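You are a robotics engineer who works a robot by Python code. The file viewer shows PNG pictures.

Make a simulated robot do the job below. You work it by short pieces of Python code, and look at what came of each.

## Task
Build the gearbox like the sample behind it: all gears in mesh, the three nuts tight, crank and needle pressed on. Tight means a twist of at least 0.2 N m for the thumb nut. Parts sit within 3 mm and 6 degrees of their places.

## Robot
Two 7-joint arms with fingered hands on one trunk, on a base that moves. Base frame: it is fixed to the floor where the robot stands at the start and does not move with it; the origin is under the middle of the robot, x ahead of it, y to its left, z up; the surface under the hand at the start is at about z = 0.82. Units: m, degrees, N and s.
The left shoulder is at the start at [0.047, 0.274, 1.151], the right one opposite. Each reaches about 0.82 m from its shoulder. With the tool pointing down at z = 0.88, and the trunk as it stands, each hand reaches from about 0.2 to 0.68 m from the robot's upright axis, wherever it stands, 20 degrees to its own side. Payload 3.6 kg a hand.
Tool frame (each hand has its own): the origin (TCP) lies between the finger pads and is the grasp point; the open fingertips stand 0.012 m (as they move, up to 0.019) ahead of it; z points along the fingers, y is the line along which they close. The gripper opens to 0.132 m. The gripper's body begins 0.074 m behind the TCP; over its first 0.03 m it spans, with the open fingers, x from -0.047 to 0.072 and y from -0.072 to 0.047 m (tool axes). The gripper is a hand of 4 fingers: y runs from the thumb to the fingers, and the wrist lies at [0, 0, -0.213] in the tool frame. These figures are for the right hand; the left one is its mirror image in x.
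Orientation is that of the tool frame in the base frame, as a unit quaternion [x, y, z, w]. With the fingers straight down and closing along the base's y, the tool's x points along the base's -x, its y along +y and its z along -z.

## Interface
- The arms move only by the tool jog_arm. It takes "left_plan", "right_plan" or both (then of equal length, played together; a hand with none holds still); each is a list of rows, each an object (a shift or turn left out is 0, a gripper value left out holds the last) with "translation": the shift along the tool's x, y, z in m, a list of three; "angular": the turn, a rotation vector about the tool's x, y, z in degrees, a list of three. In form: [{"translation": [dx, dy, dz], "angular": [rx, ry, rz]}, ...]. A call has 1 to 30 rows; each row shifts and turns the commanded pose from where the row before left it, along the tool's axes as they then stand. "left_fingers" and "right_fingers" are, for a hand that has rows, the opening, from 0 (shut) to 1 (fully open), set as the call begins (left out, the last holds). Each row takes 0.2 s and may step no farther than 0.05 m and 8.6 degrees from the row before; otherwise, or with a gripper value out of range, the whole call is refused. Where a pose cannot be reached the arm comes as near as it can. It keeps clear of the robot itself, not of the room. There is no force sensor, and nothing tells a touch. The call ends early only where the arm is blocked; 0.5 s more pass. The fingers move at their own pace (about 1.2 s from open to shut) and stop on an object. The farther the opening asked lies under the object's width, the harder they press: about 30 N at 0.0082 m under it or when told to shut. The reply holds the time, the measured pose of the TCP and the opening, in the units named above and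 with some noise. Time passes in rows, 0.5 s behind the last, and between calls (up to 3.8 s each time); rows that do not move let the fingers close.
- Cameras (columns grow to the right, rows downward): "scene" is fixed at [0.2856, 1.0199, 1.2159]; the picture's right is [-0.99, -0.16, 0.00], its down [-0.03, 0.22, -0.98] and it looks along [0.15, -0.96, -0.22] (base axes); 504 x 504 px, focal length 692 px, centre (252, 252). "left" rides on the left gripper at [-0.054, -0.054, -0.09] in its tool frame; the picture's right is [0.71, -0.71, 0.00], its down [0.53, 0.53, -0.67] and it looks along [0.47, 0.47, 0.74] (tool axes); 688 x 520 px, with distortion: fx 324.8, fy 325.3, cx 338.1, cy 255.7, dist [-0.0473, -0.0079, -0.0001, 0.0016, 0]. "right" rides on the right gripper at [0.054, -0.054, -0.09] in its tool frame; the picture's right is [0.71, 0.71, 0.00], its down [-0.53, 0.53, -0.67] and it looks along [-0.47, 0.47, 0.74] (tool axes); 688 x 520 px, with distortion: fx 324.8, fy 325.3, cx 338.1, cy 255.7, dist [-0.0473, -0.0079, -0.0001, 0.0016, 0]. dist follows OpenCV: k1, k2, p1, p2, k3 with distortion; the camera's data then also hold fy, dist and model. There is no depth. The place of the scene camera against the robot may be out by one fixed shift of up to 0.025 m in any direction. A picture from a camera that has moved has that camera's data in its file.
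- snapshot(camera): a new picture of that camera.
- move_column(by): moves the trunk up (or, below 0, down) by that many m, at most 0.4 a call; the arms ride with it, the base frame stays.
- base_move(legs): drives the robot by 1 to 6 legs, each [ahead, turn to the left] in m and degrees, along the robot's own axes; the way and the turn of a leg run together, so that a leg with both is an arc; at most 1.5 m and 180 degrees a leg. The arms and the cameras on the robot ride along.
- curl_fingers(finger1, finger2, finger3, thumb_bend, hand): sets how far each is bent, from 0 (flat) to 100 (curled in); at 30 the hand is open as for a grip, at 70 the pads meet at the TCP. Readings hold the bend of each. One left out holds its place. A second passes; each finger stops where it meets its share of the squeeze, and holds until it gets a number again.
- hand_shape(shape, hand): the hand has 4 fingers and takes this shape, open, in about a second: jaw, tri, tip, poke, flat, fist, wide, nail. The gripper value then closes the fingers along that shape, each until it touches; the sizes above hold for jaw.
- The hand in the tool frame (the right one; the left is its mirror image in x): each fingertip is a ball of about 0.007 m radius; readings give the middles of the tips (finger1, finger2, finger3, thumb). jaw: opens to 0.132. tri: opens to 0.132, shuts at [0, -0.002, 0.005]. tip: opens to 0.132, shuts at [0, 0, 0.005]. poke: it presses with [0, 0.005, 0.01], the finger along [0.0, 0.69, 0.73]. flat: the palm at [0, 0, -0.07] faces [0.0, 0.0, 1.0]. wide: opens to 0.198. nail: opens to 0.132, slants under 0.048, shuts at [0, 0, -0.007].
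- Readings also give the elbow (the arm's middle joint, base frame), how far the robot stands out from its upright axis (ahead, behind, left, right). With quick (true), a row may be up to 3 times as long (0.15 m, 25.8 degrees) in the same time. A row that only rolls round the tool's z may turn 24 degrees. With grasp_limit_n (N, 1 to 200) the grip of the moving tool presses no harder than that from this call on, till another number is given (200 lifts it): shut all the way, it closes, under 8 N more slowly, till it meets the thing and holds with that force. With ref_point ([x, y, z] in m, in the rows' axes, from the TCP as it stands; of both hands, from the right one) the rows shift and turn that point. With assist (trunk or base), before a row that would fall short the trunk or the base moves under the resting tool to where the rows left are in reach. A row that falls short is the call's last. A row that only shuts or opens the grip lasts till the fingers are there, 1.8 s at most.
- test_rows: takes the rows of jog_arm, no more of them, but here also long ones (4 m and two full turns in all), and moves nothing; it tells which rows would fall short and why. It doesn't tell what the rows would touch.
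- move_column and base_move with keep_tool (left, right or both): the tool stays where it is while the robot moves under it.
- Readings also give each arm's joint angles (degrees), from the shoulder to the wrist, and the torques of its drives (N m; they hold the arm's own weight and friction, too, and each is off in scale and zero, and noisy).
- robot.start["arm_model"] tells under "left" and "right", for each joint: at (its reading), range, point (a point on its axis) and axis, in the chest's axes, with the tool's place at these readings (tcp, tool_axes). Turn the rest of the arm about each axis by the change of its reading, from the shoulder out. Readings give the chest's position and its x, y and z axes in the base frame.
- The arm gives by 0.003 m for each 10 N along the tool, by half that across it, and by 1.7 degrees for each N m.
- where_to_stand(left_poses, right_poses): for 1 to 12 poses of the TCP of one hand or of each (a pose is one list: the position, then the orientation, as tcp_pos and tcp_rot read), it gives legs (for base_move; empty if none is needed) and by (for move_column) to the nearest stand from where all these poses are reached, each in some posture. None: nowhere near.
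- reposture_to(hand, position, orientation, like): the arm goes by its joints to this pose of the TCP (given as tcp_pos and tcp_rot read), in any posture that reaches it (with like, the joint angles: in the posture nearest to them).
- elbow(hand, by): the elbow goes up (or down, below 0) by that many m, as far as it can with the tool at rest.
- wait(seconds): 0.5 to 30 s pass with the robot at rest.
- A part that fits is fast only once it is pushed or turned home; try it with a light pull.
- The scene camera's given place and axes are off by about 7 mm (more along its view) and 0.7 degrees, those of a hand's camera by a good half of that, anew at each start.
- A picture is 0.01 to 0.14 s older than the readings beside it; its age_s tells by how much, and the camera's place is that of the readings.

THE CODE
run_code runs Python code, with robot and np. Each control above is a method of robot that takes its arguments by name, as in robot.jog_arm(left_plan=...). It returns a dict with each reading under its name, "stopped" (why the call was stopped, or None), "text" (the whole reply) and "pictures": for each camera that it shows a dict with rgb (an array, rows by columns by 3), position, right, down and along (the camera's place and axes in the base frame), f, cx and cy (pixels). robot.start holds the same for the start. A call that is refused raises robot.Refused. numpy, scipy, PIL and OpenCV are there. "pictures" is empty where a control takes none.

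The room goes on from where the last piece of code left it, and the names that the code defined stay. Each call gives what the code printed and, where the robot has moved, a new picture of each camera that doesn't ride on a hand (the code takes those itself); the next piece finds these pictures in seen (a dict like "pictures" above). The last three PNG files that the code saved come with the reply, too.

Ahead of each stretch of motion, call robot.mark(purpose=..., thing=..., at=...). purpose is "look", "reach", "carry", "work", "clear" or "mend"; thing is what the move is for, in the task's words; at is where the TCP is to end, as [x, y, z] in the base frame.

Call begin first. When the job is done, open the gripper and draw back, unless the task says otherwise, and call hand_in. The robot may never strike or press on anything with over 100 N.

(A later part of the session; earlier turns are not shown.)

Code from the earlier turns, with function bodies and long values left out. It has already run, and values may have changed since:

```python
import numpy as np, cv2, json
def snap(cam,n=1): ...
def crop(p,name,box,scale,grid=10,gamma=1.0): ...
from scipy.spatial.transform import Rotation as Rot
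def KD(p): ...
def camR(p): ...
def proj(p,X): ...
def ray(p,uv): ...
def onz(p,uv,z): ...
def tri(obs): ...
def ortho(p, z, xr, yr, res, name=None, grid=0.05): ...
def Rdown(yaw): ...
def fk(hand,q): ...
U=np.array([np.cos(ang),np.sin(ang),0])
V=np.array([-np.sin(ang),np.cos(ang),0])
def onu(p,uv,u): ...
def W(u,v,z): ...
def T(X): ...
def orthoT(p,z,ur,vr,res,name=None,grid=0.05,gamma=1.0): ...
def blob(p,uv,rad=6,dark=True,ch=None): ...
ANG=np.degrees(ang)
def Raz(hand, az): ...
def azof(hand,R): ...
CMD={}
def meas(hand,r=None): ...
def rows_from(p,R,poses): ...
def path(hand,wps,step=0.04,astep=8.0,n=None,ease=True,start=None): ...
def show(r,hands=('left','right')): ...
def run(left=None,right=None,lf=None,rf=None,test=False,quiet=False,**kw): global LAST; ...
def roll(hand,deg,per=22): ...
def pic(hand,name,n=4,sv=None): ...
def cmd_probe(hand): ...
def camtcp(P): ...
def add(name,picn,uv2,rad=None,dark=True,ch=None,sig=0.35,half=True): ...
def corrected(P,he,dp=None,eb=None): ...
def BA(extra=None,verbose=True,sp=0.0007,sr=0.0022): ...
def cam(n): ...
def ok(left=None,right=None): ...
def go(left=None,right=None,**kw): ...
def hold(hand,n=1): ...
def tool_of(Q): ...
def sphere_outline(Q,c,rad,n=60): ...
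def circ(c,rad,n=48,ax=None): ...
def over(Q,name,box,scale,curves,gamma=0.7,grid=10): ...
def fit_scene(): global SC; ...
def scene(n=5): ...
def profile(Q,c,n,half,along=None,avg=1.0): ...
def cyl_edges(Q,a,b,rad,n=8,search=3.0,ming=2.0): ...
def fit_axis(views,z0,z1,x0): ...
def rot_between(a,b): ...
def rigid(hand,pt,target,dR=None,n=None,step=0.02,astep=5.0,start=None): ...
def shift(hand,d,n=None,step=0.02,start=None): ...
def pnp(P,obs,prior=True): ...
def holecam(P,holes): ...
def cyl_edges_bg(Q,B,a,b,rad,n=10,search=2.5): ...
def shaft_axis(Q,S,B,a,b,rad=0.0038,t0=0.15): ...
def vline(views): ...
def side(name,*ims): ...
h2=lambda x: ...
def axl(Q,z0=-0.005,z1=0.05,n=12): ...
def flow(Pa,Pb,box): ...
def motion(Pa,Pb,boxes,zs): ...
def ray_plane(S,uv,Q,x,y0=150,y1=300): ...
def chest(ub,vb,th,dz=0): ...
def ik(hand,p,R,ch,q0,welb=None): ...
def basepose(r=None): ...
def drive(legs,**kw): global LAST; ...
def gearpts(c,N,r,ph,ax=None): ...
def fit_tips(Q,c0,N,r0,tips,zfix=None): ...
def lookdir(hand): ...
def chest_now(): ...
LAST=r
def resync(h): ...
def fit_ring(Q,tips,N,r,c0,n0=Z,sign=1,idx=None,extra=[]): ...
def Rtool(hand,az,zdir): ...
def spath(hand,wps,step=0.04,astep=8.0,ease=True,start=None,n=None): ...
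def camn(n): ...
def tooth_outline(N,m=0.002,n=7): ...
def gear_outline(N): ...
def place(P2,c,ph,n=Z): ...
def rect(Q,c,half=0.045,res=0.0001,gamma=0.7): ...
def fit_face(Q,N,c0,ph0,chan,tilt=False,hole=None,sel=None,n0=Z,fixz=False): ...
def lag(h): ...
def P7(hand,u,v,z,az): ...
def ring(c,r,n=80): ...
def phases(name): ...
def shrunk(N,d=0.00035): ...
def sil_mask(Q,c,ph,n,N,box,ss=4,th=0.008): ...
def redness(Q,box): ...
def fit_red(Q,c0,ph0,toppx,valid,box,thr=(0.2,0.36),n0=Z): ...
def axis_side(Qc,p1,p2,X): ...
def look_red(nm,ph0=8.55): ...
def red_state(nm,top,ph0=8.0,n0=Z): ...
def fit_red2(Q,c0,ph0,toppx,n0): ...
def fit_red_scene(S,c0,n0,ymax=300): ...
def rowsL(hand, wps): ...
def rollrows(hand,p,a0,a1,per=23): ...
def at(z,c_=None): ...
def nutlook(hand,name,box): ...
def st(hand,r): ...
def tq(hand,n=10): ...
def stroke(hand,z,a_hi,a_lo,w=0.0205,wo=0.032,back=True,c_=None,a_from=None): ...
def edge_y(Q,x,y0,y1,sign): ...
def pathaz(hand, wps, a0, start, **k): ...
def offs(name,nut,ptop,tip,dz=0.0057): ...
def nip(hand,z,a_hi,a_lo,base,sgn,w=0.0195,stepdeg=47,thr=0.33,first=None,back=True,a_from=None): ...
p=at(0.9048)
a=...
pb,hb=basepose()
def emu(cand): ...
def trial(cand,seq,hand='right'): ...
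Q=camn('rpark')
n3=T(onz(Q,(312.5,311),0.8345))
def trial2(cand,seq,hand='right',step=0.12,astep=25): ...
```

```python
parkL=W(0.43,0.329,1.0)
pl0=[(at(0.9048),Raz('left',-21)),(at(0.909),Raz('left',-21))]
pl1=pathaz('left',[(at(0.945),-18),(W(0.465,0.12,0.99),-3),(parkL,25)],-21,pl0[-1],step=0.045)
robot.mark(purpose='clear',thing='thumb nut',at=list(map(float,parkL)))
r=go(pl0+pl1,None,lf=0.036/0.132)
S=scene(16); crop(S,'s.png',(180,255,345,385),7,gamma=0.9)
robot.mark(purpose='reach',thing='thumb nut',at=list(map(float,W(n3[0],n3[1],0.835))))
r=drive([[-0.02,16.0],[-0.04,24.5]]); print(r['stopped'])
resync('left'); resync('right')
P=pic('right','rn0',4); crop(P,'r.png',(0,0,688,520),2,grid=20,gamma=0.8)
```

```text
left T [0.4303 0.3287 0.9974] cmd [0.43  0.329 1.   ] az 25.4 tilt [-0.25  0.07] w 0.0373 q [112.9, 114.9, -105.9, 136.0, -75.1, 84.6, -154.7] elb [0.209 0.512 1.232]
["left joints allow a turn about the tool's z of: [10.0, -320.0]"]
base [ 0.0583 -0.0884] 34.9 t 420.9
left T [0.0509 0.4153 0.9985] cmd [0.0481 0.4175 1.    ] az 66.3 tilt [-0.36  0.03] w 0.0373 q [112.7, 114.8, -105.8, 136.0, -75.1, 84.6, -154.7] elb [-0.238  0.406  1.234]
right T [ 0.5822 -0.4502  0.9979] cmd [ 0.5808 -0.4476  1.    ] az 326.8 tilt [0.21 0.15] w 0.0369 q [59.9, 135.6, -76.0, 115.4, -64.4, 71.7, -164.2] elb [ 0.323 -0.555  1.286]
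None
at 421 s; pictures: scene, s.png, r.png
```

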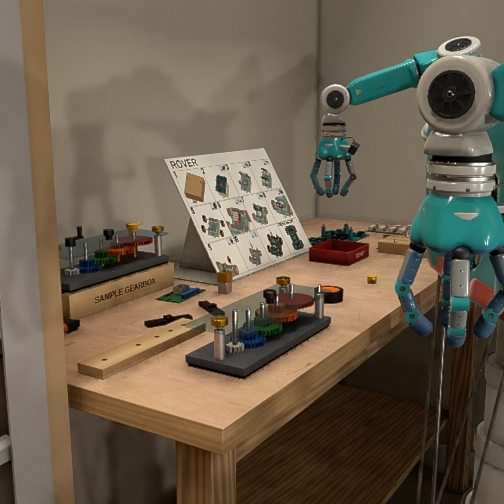

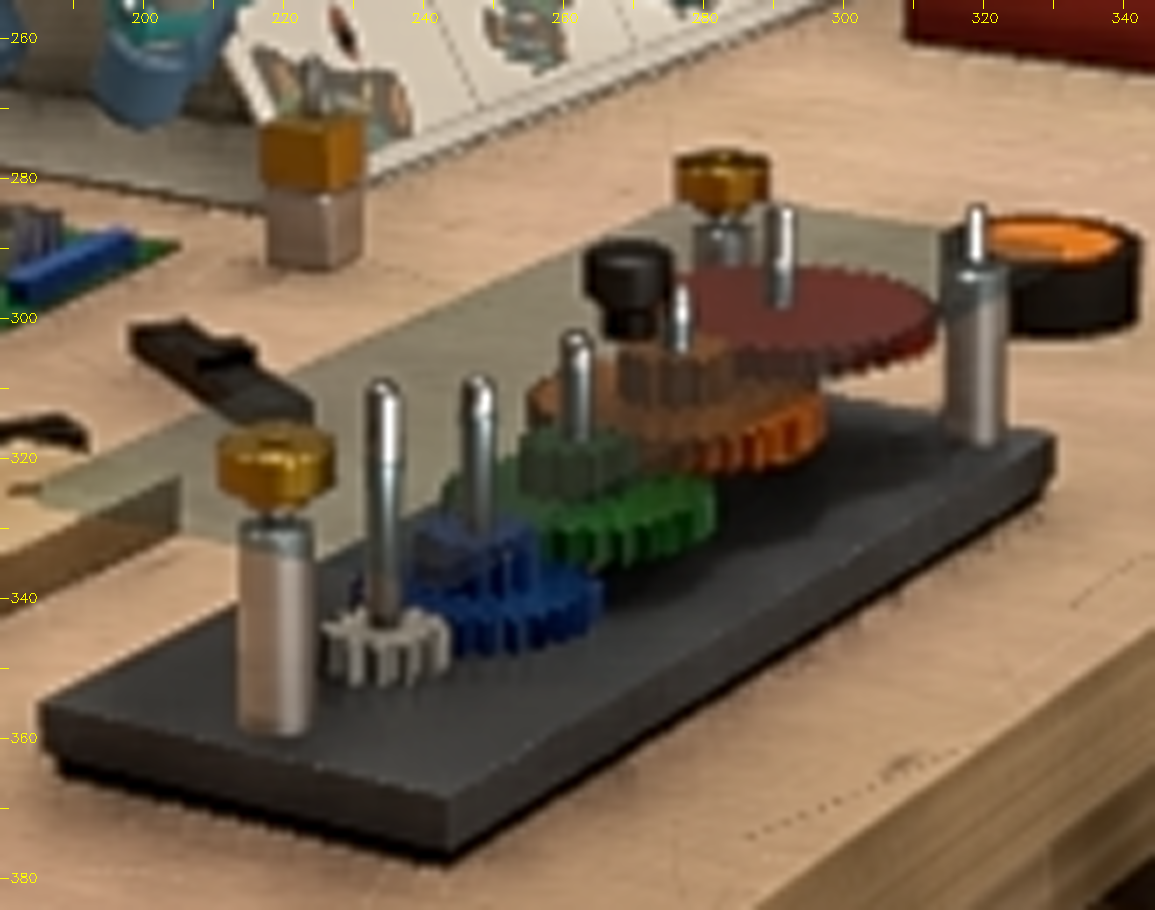

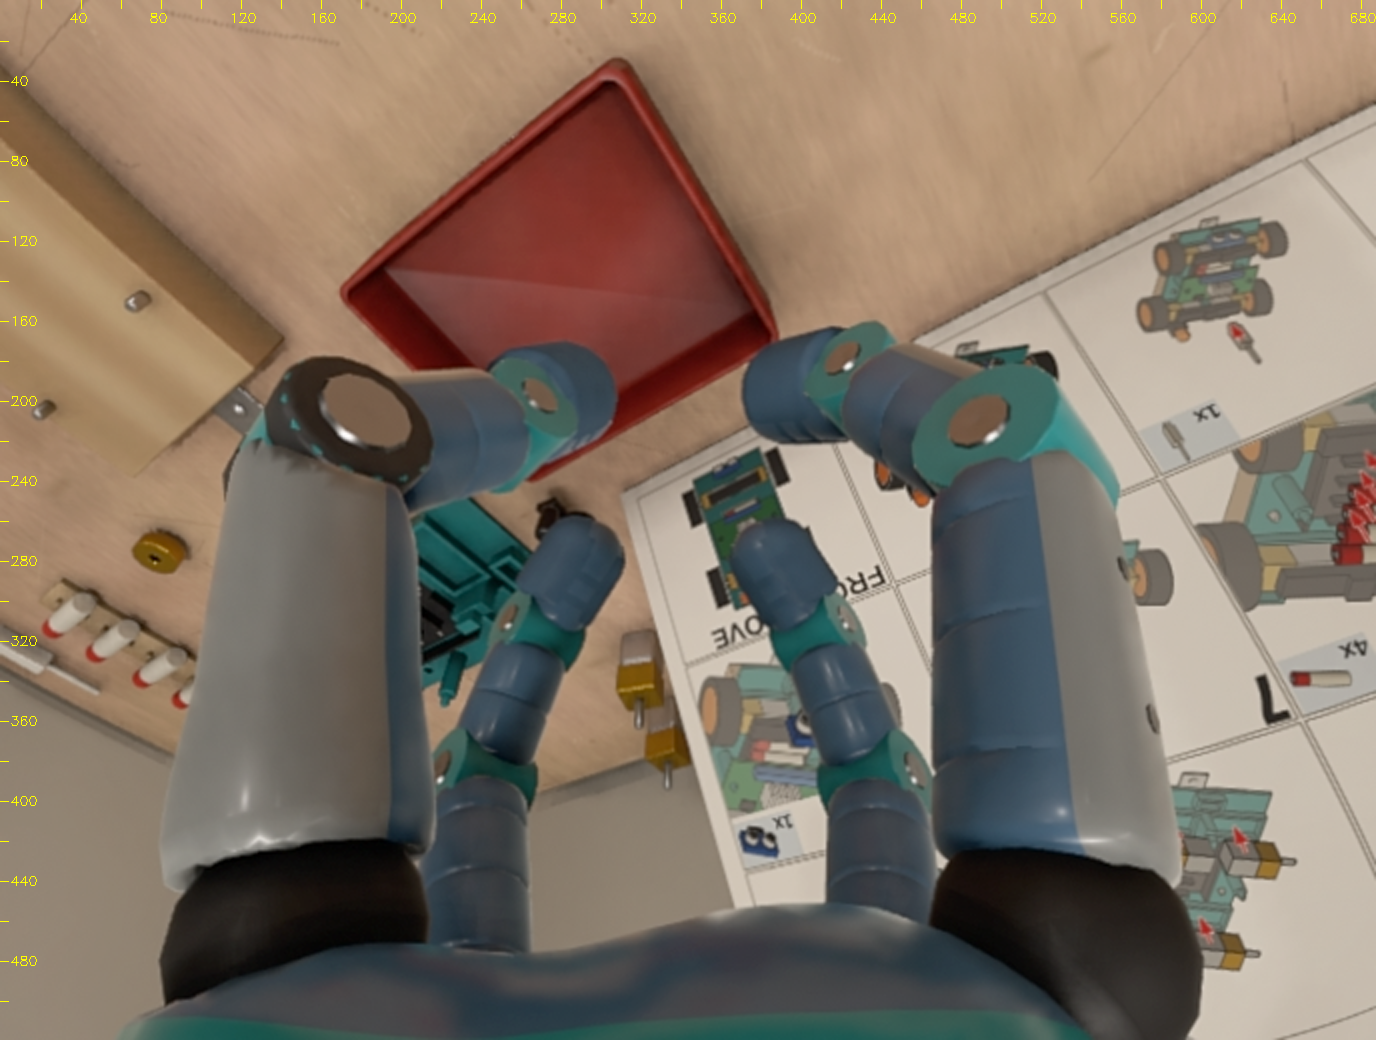

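```python
Q=camn('rn0'); n3b=T(onz(Q,(77.5,278),0.8345)); print(n3b)
pb,hb=basepose()
for az in (150,180,210,240):
    print(az,end=' '); 
    pl=path('right',[(W(n3b[0],n3b[1],0.9),az),(W(n3b[0],n3b[1],0.831),az)],step=0.1,astep=25,ease=False)
    t=robot.test_rows(right_plan=rows_from(*CMD['right'],pl)); print(len(pl),t['text'].split('\n')[0][:600])
def pose(hand,u,v,z,az): return list(map(float,np.r_[W(u,v,z),Raz(hand,az).as_quat()]))
print(robot.where_to_stand(right_poses=[pose('right',n3b[0],n3b[1],0.831,200)])['text'])
print(robot.where_to_stand(right_poses=[pose('right',n3b[0],n3b[1],0.831,200),pose('right',0.391,0.009,0.9,300),pose('right',0.689,-0.585,0.835,300),pose('right',0.428,0.22,0.9,300)])['text'])
print(LAST['stands out'],LAST['chest position'],LAST['trunk travel left (down, up)'])
```

```text
[ 0.5706 -0.8033  0.8345]
150 8 every row is in reach
180 7 every row is in reach
210 6 right hand would fall short: row 6 (row 6: the arm is stretched; short by 0.009 m and 0.0 degrees; another posture of the arm reaches the last pose; with assist the robot looks for a place from which the rows are in reach)
240 5 every row is in reach
legs: [[0.0, 45.0], [-0.2121, 0.0], [0.0, -45.0]]
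by: 0.0
legs: [[0.0, 63.4], [-0.1677, 0.0], [0.0, -33.4]]
by: 0.0
[0.339, 0.26, 0.652, 0.655] [0.0304, -0.1015, 1.1255] [-0.404, 0.272]
at 421 s; pictures: scene
```

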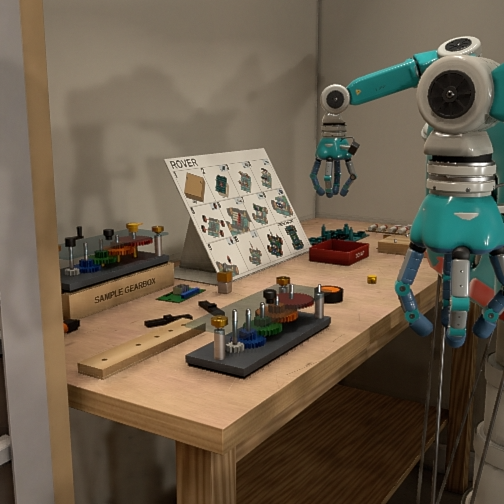

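```python
am=robot.start['arm_model']['right']; print(am if not isinstance(am,dict) else {k:v for k,v in am.items()})
print(LAST['chest axes'])
d=np.array([n3b[0]-0.2536,n3b[1]+0.286]); d/=np.linalg.norm(d)
for e in (-0.01,0,0.005,0.01,0.02):
  for az in (180,235):
    pl=path('right',[(W(n3b[0]+d[0]*e,n3b[1]+d[1]*e,0.9),az),(W(n3b[0]+d[0]*e,n3b[1]+d[1]*e,0.831),az)],step=0.03,astep=8,ease=False)
    t=robot.test_rows(right_plan=rows_from(*CMD['right'],pl)); print(e,az,len(pl),t['text'].split('\n')[0][:200])
```

```text
{'at': [52.08, 92.22, -24.6, 122.64, -71.1, 104.79, 138.72], 'range': [[-66.0, 170.0], [-23.0, 147.0], [-147.0, 147.0], [2.0, 144.0], [-164.0, 164.0], [-115.0, 115.0], [-172.0, 172.0]], 'point': [[0.0191, -0.2145, 0.0015], [0.0349, -0.2803, 0.0089], [0.054, -0.371, 0.0214], [0.124, -0.5758, 0.0629], [0.2006, -0.5288, 0.0985], [0.3235, -0.3865, 0.1533], [0.3256, -0.3865, 0.0984]], 'axis': [[-0.0002, -0.9553, 0.2956], [-0.614, -0.2332, -0.7541], [0.2037, -0.9698, 0.134], [-0.4378, 0.0322, 0.8985], [0.6275, 0.7266, 0.2797], [-0.7509, 0.6598, -0.0291], [0.0387, 0.0, -0.9993]], 'slides': [False, False, False, False, False, False, False], 'tcp': [0.3318, -0.3865, -0.0594], 'tool_axes': [[-0.9993, 0.0, -0.0387], [0.0, 1.0, 0.0], [0.0387, 0.0, -0.9993]]}
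[[0.9765, 0.2125, -0.037], [-0.2126, 0.9771, 0.0003], [0.0362, 0.0076, 0.9993]]
-0.01 180 22 every row is in reach
-0.01 235 15 every row is in reach
0 180 22 every row is in reach
0 235 16 every row is in reach
0.005 180 22 right hand would fall short: row 22 (row 22: the arm is stretched; short by 0.02 m and 0.0 degrees; the last pose is in reach with the trunk moved by -0.05 m; with assist the robot looks for a place f
0.005 235 16 right hand would fall short: row 15 (row 15: the arm is stretched; short by 0.017 m and 0.0 degrees; the last pose is in reach with the trunk moved by -0.05 m; with assist the robot looks for a place 
0.01 180 22 right hand would fall short: row 20 (row 20: the arm is stretched; short by 0.029 m and 1.0 degrees; no clear posture reaches the last pose from here; it does with the tool turned by [-14.0, -6.0, 0.0
0.01 235 16 right hand would fall short: row 14, 16 (row 14: the arm is stretched; short by 0.025 m and 1.0 degrees; no clear posture reaches the last pose from here; it does with the tool turned by [-25.0, -16.0
0.02 180 22 right hand would fall short: row 19, 21 (row 19: the arm is stretched; short by 0.023 m and 6.0 degrees; no clear posture reaches the last pose from here; it does with the tool turned by [-28.0, -11.0
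0.02 235 16 right hand would fall short: row 13, 14, 16 (row 13: the arm is stretched; short by 0.017 m and 3.0 degrees; no clear posture reaches the last pose from here; it does with the tool turned by [-25.0, -
at 421 s; pictures: scene
```

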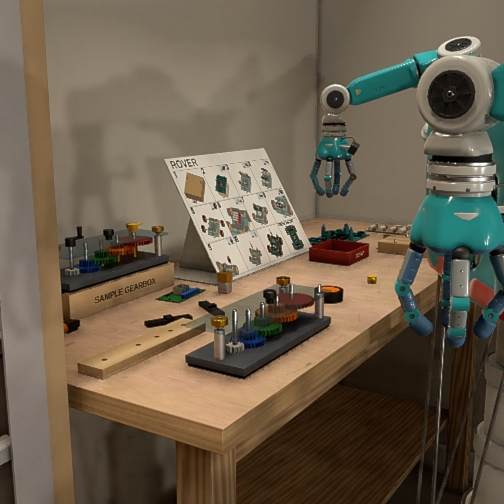

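```python
Q=camn('rn0')
for nm,px,z in [('bat1',(41,301),0.83),('bat2',(63,315),0.83),('bat3',(87,329),0.83),('jig',(68,236),0.85),('crank',(277,259),0.84)]: print(nm,T(onz(Q,px,z)))
Q=camn('rpark')
for nm,px,z in [('bat',(294,351),0.83),('bat',(314,358),0.83),('bat',(333,364),0.83),('chassis',(344,337),0.835),('chassis',(398,362),0.835),('jig',(318,273),0.85)]: print(nm,T(onz(Q,px,z)))
z0=meas('right')[0][2]; z0l=meas('left')[0][2]; pl0_=meas('left')[0]
r=robot.move_column(by=-0.06); LAST=r; print(r['stopped'],r['chest position'],r['chest axes']); show(r)
```

```text
bat1 [ 0.5648 -0.8974  0.83  ]
bat2 [ 0.5964 -0.9001  0.83  ]
bat3 [ 0.6319 -0.9011  0.83  ]
jig [ 0.5317 -0.7294  0.85  ]
crank [ 0.6745 -0.5851  0.84  ]
bat [ 0.6017 -0.9002  0.83  ]
bat [ 0.6351 -0.8992  0.83  ]
bat [ 0.6675 -0.8967  0.83  ]
chassis [ 0.636  -0.8246  0.835 ]
chassis [ 0.738  -0.8301  0.835 ]
jig [ 0.5356 -0.7313  0.85  ]
None [0.0353, -0.0995, 1.0661] [[0.9749, 0.2125, -0.0663], [-0.213, 0.9771, 0.0], [0.0648, 0.0142, 0.9978]]
left T [0.0507 0.4153 0.938 ] cmd [0.0509 0.4153 1.    ] az 66.2 tilt [-0.26 -0.02] w 0.0373 q [63.8, 117.8, -55.5, 136.6, -69.1, 79.3, -156.7] elb [-0.233  0.401  1.198]
right T [ 0.5828 -0.4507  0.9383] cmd [ 0.5822 -0.4502  1.    ] az 326.9 tilt [0.26 0.25] w 0.0369 q [47.2, 139.5, -69.1, 115.9, -57.6, 64.7, -169.1] elb [ 0.323 -0.533  1.262]
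at 422 s; pictures: scene
```

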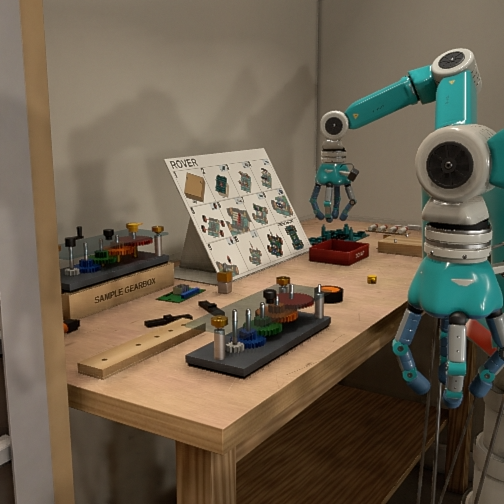

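```python
for h in CMD:
    p,R=CMD[h]; CMD[h]=(p+[0,0,-0.06],R)
hv=W(0.570,-0.799,0.885)
pl=path('right',[(W(0.578,-0.62,0.94),285),(W(0.571,-0.76,0.915),248),(hv,236)],step=0.035)
ext=path('right',[(W(0.5706+0.002,-0.8033-0.004,0.831),232)],start=pl[-1],step=0.02)
print(len(pl)); run(None,pl+ext,test=True)
r=go(None,pl); st('right',r)
P=pic('right','rn1',4); crop(P,'r.png',(0,0,688,520),2,grid=20,gamma=0.8)
```

```text
13
every row is in reach
right fingertips at the last pose, as now bent (base frame): [[0.24, -0.972, 0.823], [0.21, -0.989, 0.823], [0.193, -0.958, 0.823], [0.224, -0.942, 0.823]]
right T [ 0.5688 -0.7976  0.8812] cmd [ 0.57  -0.799  0.885] az 235.7 tilt [0.01 0.36] w 0.0369 q [33.4, 103.9, -147.6, 28.0, 28.5, 79.9, -166.2] elb [ 0.437 -0.541  1.121]
["right joints allow a turn about the tool's z of: [330.0, 0.0]"]
lag -3.8 tq [-0.42, 14.21, -0.89, -4.26, 0.14, 0.08, 0.03] tips [[0.0246, 0.0001, 0.0045], [-0.0004, 0.0248, 0.0054], [-0.0248, 0.0005, 0.005], [-0.0004, -0.0247, 0.0053]]
at 425 s; pictures: scene, r.png
```

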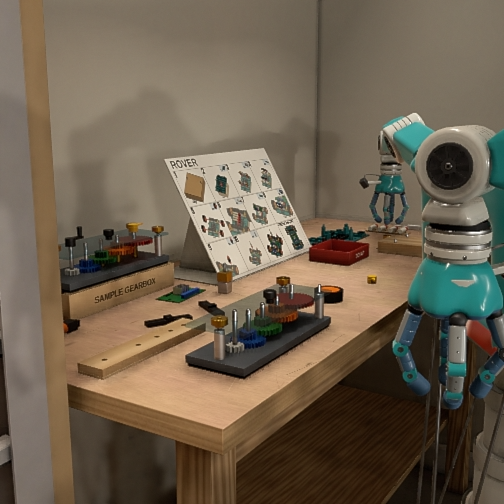

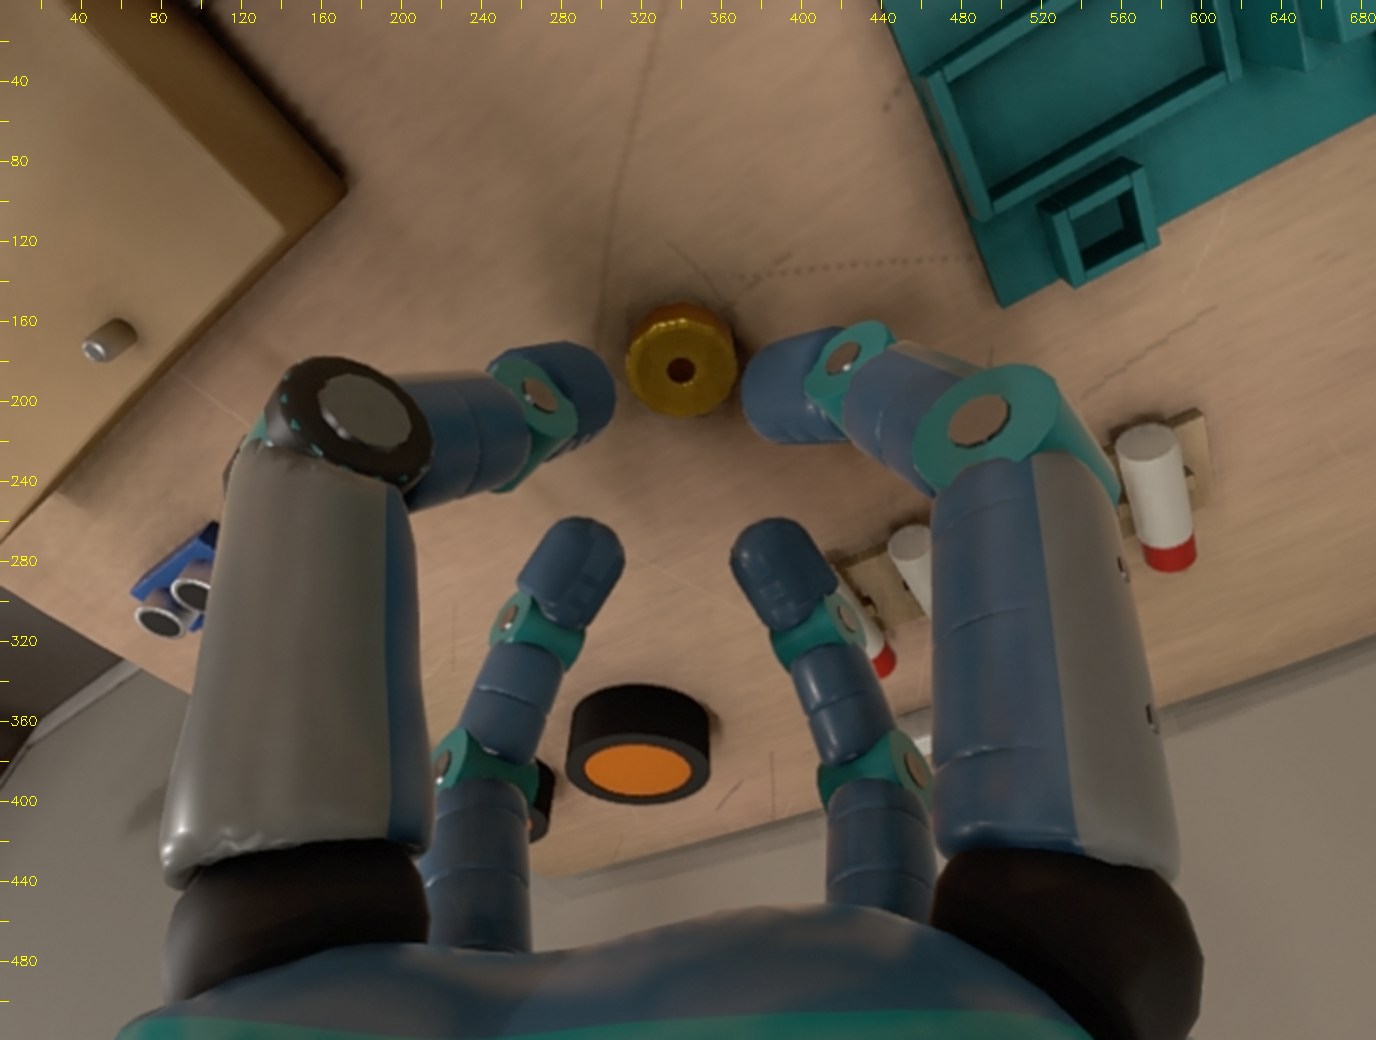

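```python
Q=camn('rn1'); x=T(onz(Q,(340,184.3),0.8345)); print(x, T(meas('right')[0])-T(CMD['right'][0]))
g=W(x[0]+0.0005,x[1]-0.0005,0.8355)
pl=path('right',[(W(x[0]+0.0005,x[1]-0.0005,0.858),218),(g,212)],step=0.018)
r=go(None,pl); st('right',r)
P=pic('right','rn2',4); crop(P,'l.png',(200,120,500,360),4,grid=20,gamma=0.8)
```

```text
[ 0.5698 -0.8007  0.8345] [-0.0012  0.0014 -0.0038]
right T [ 0.5701 -0.8011  0.833 ] cmd [ 0.5703 -0.8012  0.8355] az 211.8 tilt [0.1  0.12] w 0.0369 q [17.2, 100.1, -129.4, 28.0, 27.3, 75.2, -141.6] elb [ 0.433 -0.55   1.095]
["right joints allow a turn about the tool's z of: [310.0, -30.0]"]
lag -2.5 tq [-0.66, 14.61, -0.86, -3.77, 0.19, 0.07, 0.0] tips [[0.0252, 0.0001, 0.0047], [0.0003, 0.0238, 0.0057], [-0.0236, 0.0002, 0.0042], [-0.0004, -0.0247, 0.0053]]
at 427 s; pictures: scene, l.png
```

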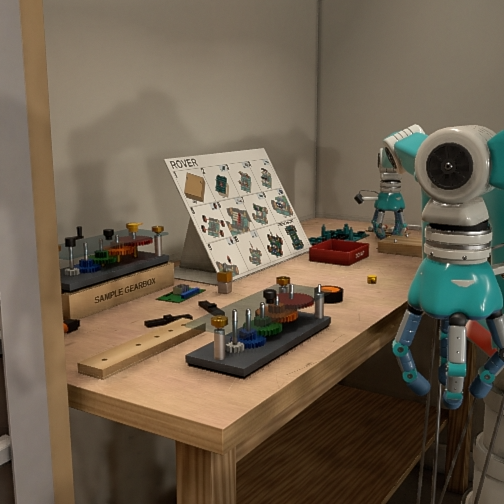

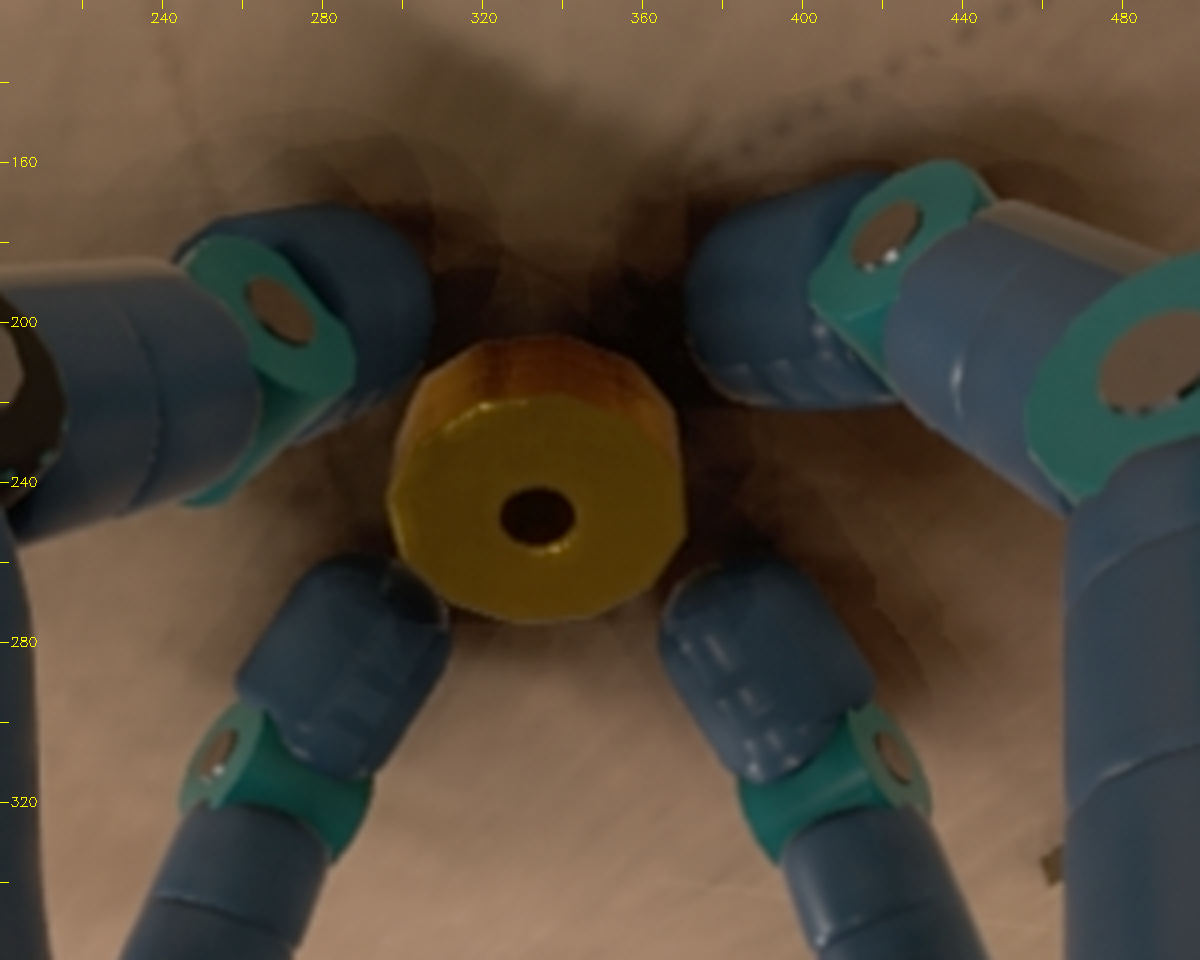

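```python
r=go(None,shift('right',-0.0008*U+0.0013*V,n=1)*3,rf=0.0175/0.132); st('right',r)
P=pic('right','rn3',3); crop(P,'a.png',(250,150,430,310),5,grid=20,gamma=0.8)
p=T(CMD['right'][0])
for azf in (360,380,400):
    h=W(0.391,0.009,0.927)
    pl=path('right',[(W(p[0],p[1]+0.004,0.875),214),(W(0.575,-0.70,0.945),235),(W(0.585,-0.45,0.96),235+(azf-235)*0.33),(W(0.565,-0.2,0.96),235+(azf-235)*0.66),(W(0.43,-0.02,0.95),azf-8),(h,azf)],step=0.047,astep=8.3)
    print(azf,len(pl)); 
    t=robot.test_rows(right_plan=rows_from(*CMD['right'],pl[:30])); print(t['text'].split('\n')[0][:300])
```

```text
right T [ 0.5695 -0.799   0.832 ] cmd [ 0.5695 -0.7999  0.8355] az 211.7 tilt [0.21 0.25] w 0.0248 q [18.1, 100.5, -129.4, 29.0, 26.6, 74.6, -141.8] elb [ 0.434 -0.55   1.098]
["right joints allow a turn about the tool's z of: [310.0, -30.0]"]
lag -3.5 tq [-0.81, 15.61, -1.22, -3.68, 0.12, 0.04, -0.04] tips [[0.0159, -0.0001, 0.0039], [0.0001, 0.0166, 0.0041], [-0.0158, 0.0004, 0.004], [-0.0001, -0.016, 0.0036]]
360 22
every row is in reach
380 23
every row is in reach
400 25
every row is in reach
at 428 s; pictures: scene, a.png
```

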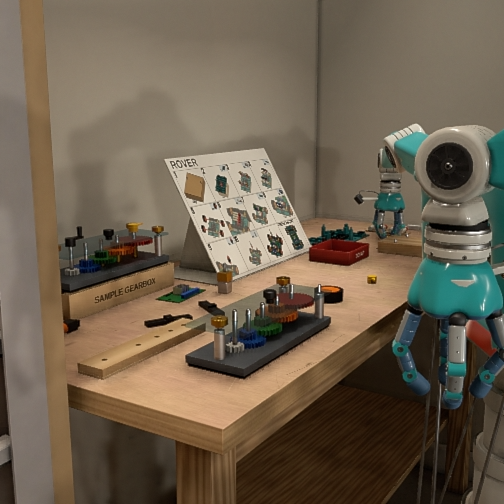

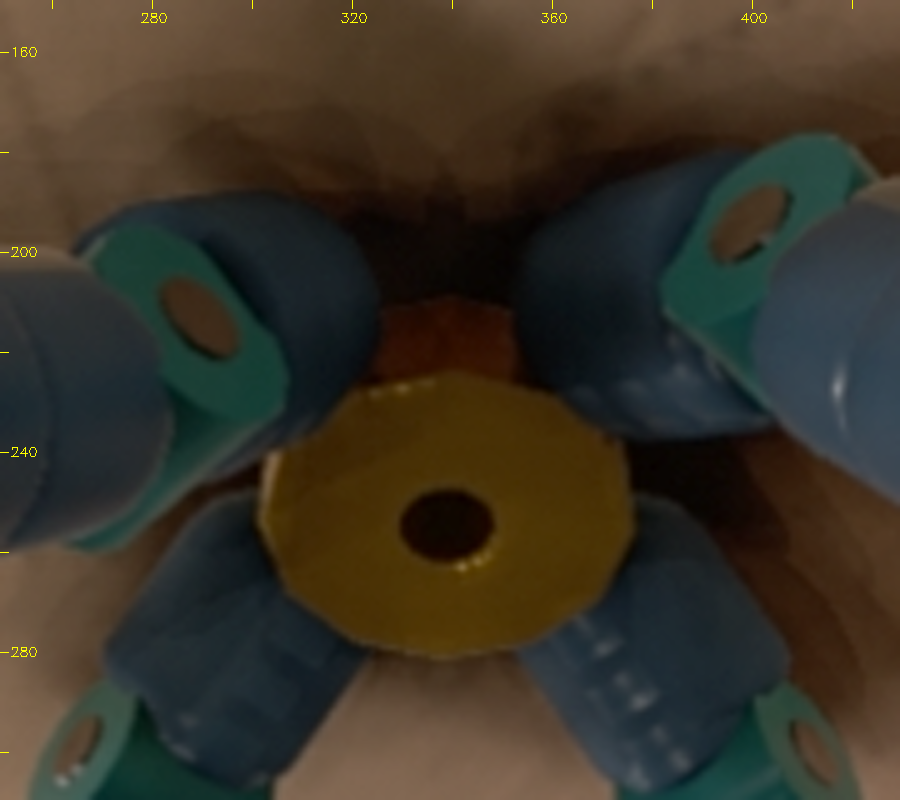

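```python
azf=375; h=W(0.3905,0.009,0.928)
pl=path('right',[(W(p[0],p[1]+0.004,0.875),213),(W(0.575,-0.70,0.945),230),(W(0.585,-0.45,0.96),278),(W(0.565,-0.2,0.96),325),(W(0.43,-0.02,0.952),azf-7),(h,azf)],step=0.047,astep=8.3)
robot.mark(purpose='carry',thing='thumb nut',at=list(map(float,W(0.391,0.009,0.904))))
r=go(None,pl); st('right',r)
P=pic('right','rn4',4); crop(P,'l.png',(250,130,430,310),6,grid=20,gamma=0.8)
bN=(294,255,344,305)
S=scene(12); crop(S,'s.png',bN,20,gamma=0.8)
```

```text
right T [0.3937 0.0081 0.9272] cmd [0.3905 0.009  0.928 ] az 14.8 tilt [0.24 0.1 ] w 0.0253 q [86.3, 45.7, -60.5, 126.8, -82.3, 97.7, -105.4] elb [ 0.57  -0.217  1.097]
["right joints allow a turn about the tool's z of: [280.0, -60.0]"]
lag -0.8 tq [10.94, 3.65, 5.71, -0.36, 0.13, -0.05, -0.01] tips [[0.0154, -0.0001, 0.0028], [0.0001, 0.016, 0.0023], [-0.0149, 0.0, 0.0032], [0.0004, -0.0148, 0.0027]]
at 433 s; pictures: scene, l.png, s.png
```

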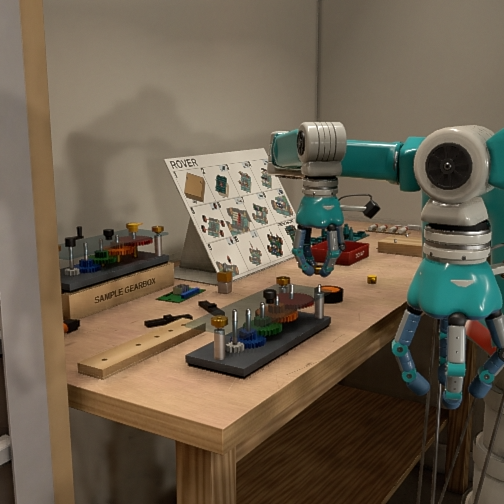

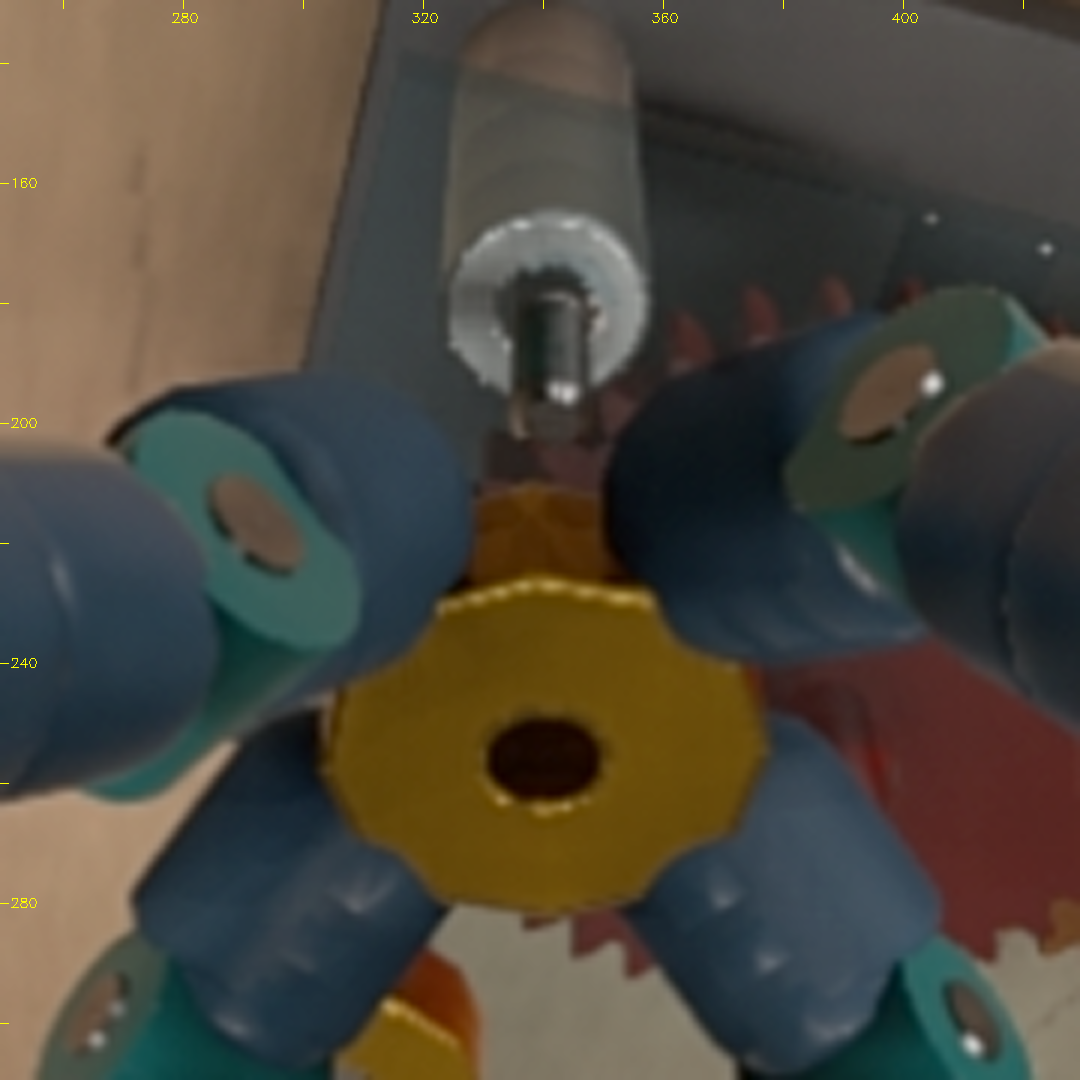

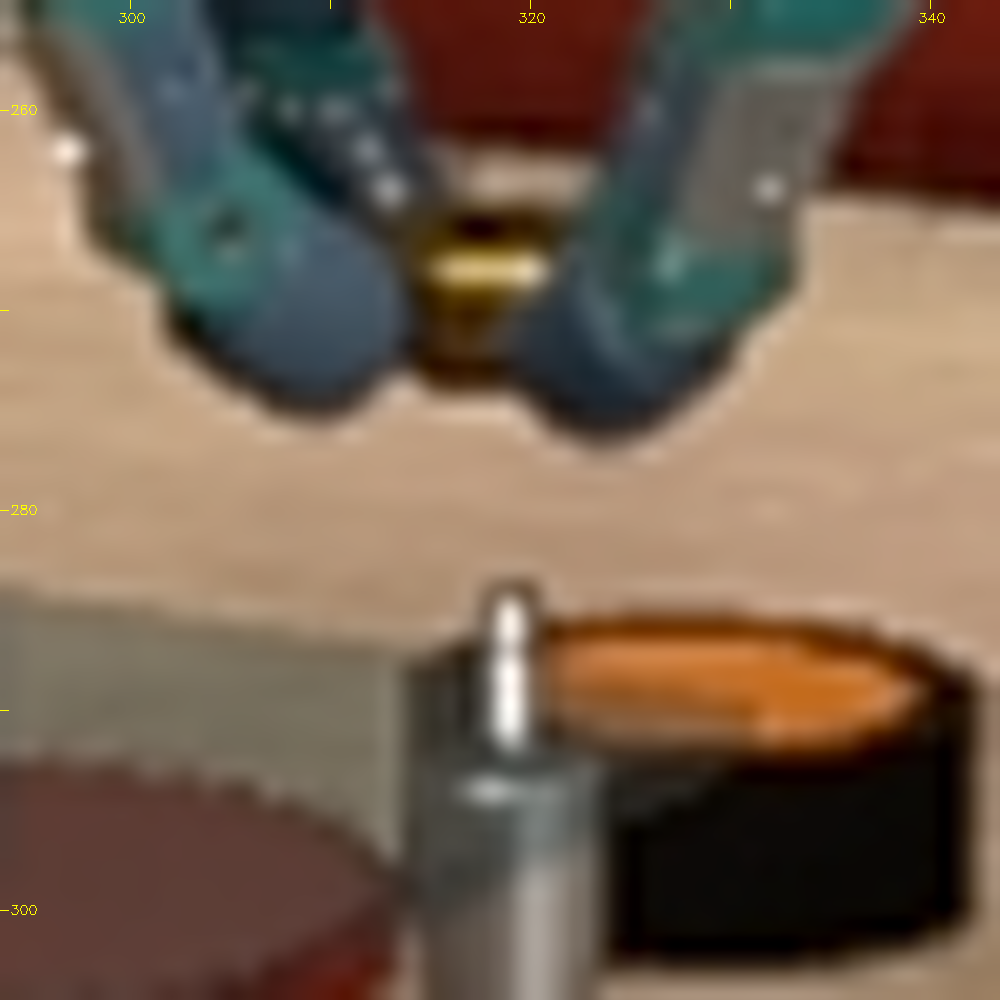

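```python
offs('rn4',(340,256),(340.8,180.3),(341.3,197))
c=np.array([0.3888,0.0090])
pl=pathaz('right',[(at(0.9135),415)],375,CMD['right'],n=6)
r=go(None,pl); st('right',r)
P=pic('right','rn5',4); crop(P,'l.png',(250,130,430,310),6,grid=20,gamma=0.8)
S=scene(12); crop(S,'s.png',bN,20,gamma=0.8)
```

```text
rn4 nut [0.3938 0.0079 0.9329] ptop-nut [-4.3 -0.5] tip-nut [-3.9 -0.3]
right T [0.3913 0.0103 0.912 ] cmd [0.3888 0.009  0.9135] az 54.7 tilt [0.16 0.28] w 0.0253 q [83.4, 44.1, -60.3, 127.0, -85.5, 98.4, -145.0] elb [ 0.57  -0.214  1.083]
["right joints allow a turn about the tool's z of: [320.0, -20.0]"]
lag -1.5 tq [11.59, 2.99, 5.48, -0.54, 0.2, 0.08, -0.06] tips [[0.0154, -0.0001, 0.0028], [0.0001, 0.016, 0.0023], [-0.0149, 0.0, 0.0032], [0.0004, -0.0148, 0.0027]]
at 435 s; pictures: scene, l.png, s.png
```

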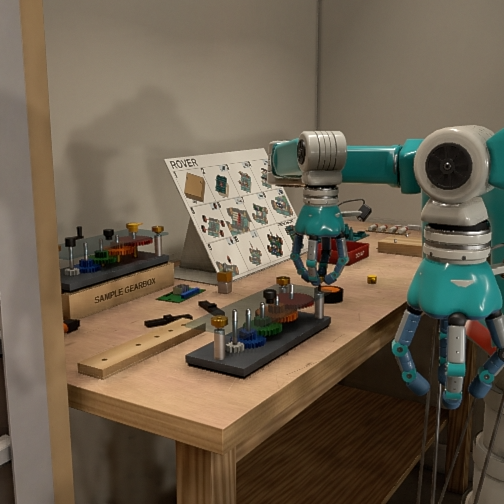

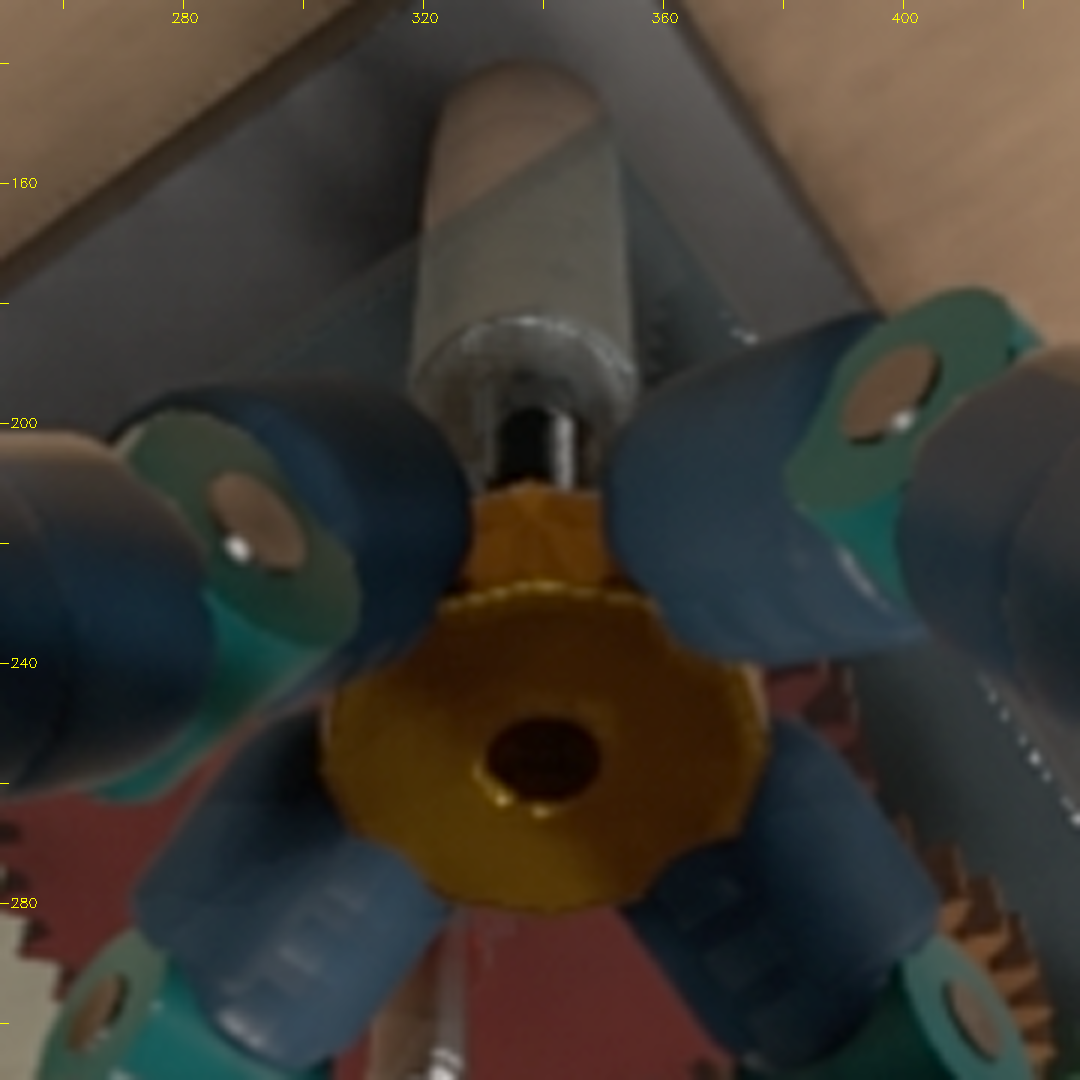

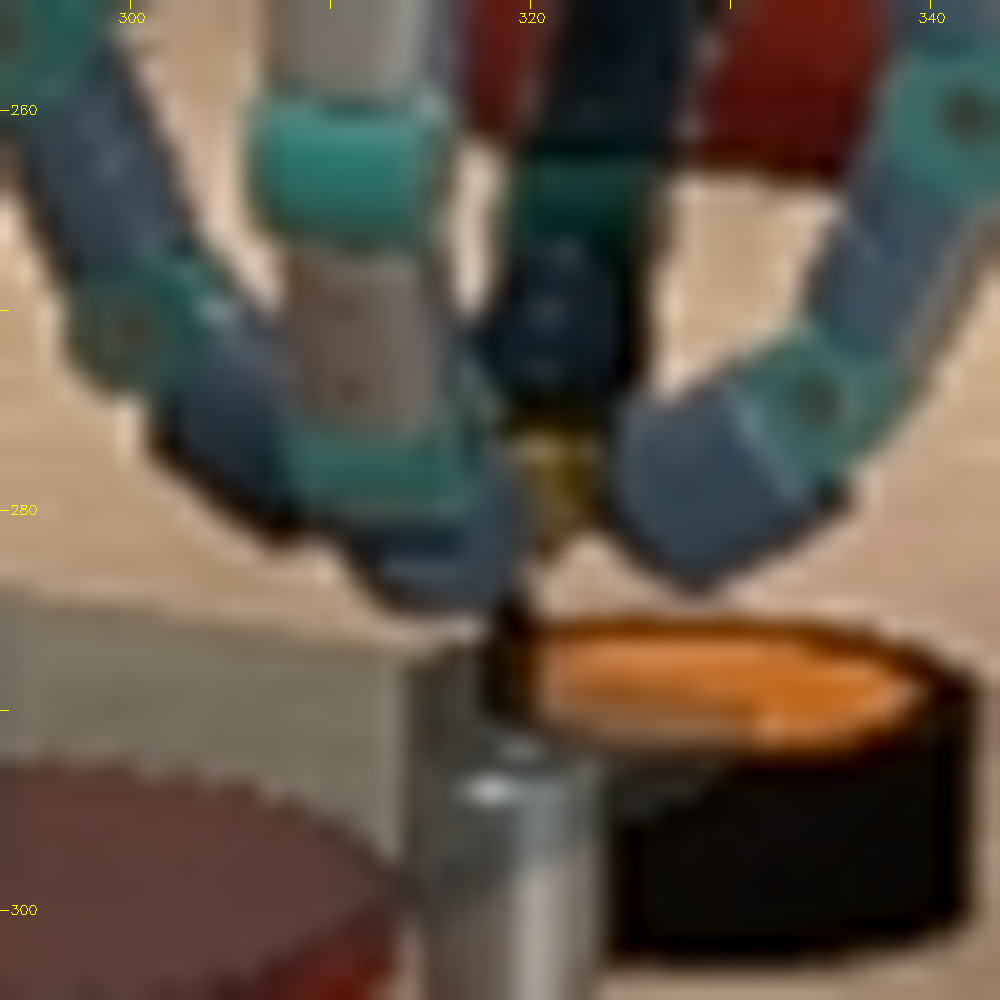

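```python
Q=camn('rn5'); tz=meas('right')[0][2]; print((T(onz(Q,(337,198.6),0.8862))-T(onz(Q,(340,256),tz+0.0057)))[:2]*1e3)
crop(Q,'a.png',(310,170,370,230),14,gamma=0.6)
```

```text
[-1.1659 -3.6217]
at 435 s; pictures: a.png
```

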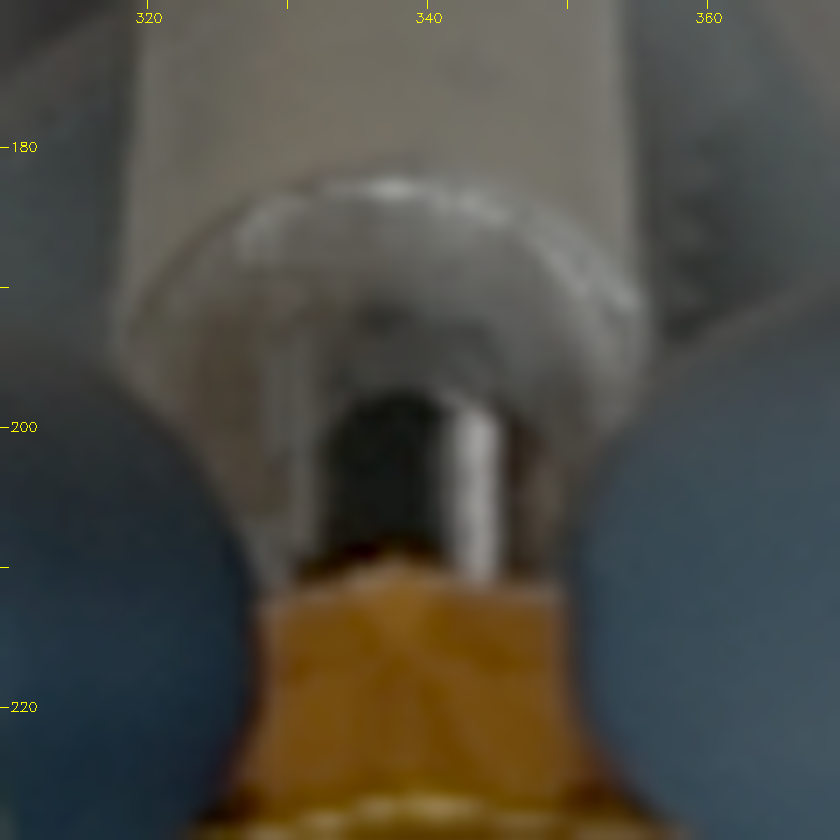

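```python
c=np.array([0.3882,0.0068])
pl=[(at(0.9130),Raz('right',420)),(at(0.9122),Raz('right',423))]
r=go(None,pl); st('right',r)
P=pic('right','rn6',4); crop(P,'l.png',(250,130,430,310),6,grid=20,gamma=0.8)
S=scene(12); crop(S,'s.png',bN,20,gamma=0.8)
```

```text
right T [0.3901 0.0088 0.9103] cmd [0.3882 0.0068 0.9122] az 63.1 tilt [-0.08  0.21] w 0.0253 q [82.9, 44.1, -60.0, 127.6, -85.5, 98.6, -152.8] elb [ 0.568 -0.215  1.079]
["right joints allow a turn about the tool's z of: [330.0, -20.0]"]
lag -1.9 tq [11.35, 2.77, 5.08, -0.35, 0.08, 0.02, 0.0] tips [[0.0154, -0.0001, 0.0028], [0.0001, 0.016, 0.0023], [-0.0149, 0.0, 0.0032], [0.0004, -0.0148, 0.0027]]
at 436 s; pictures: scene, l.png, s.png
```

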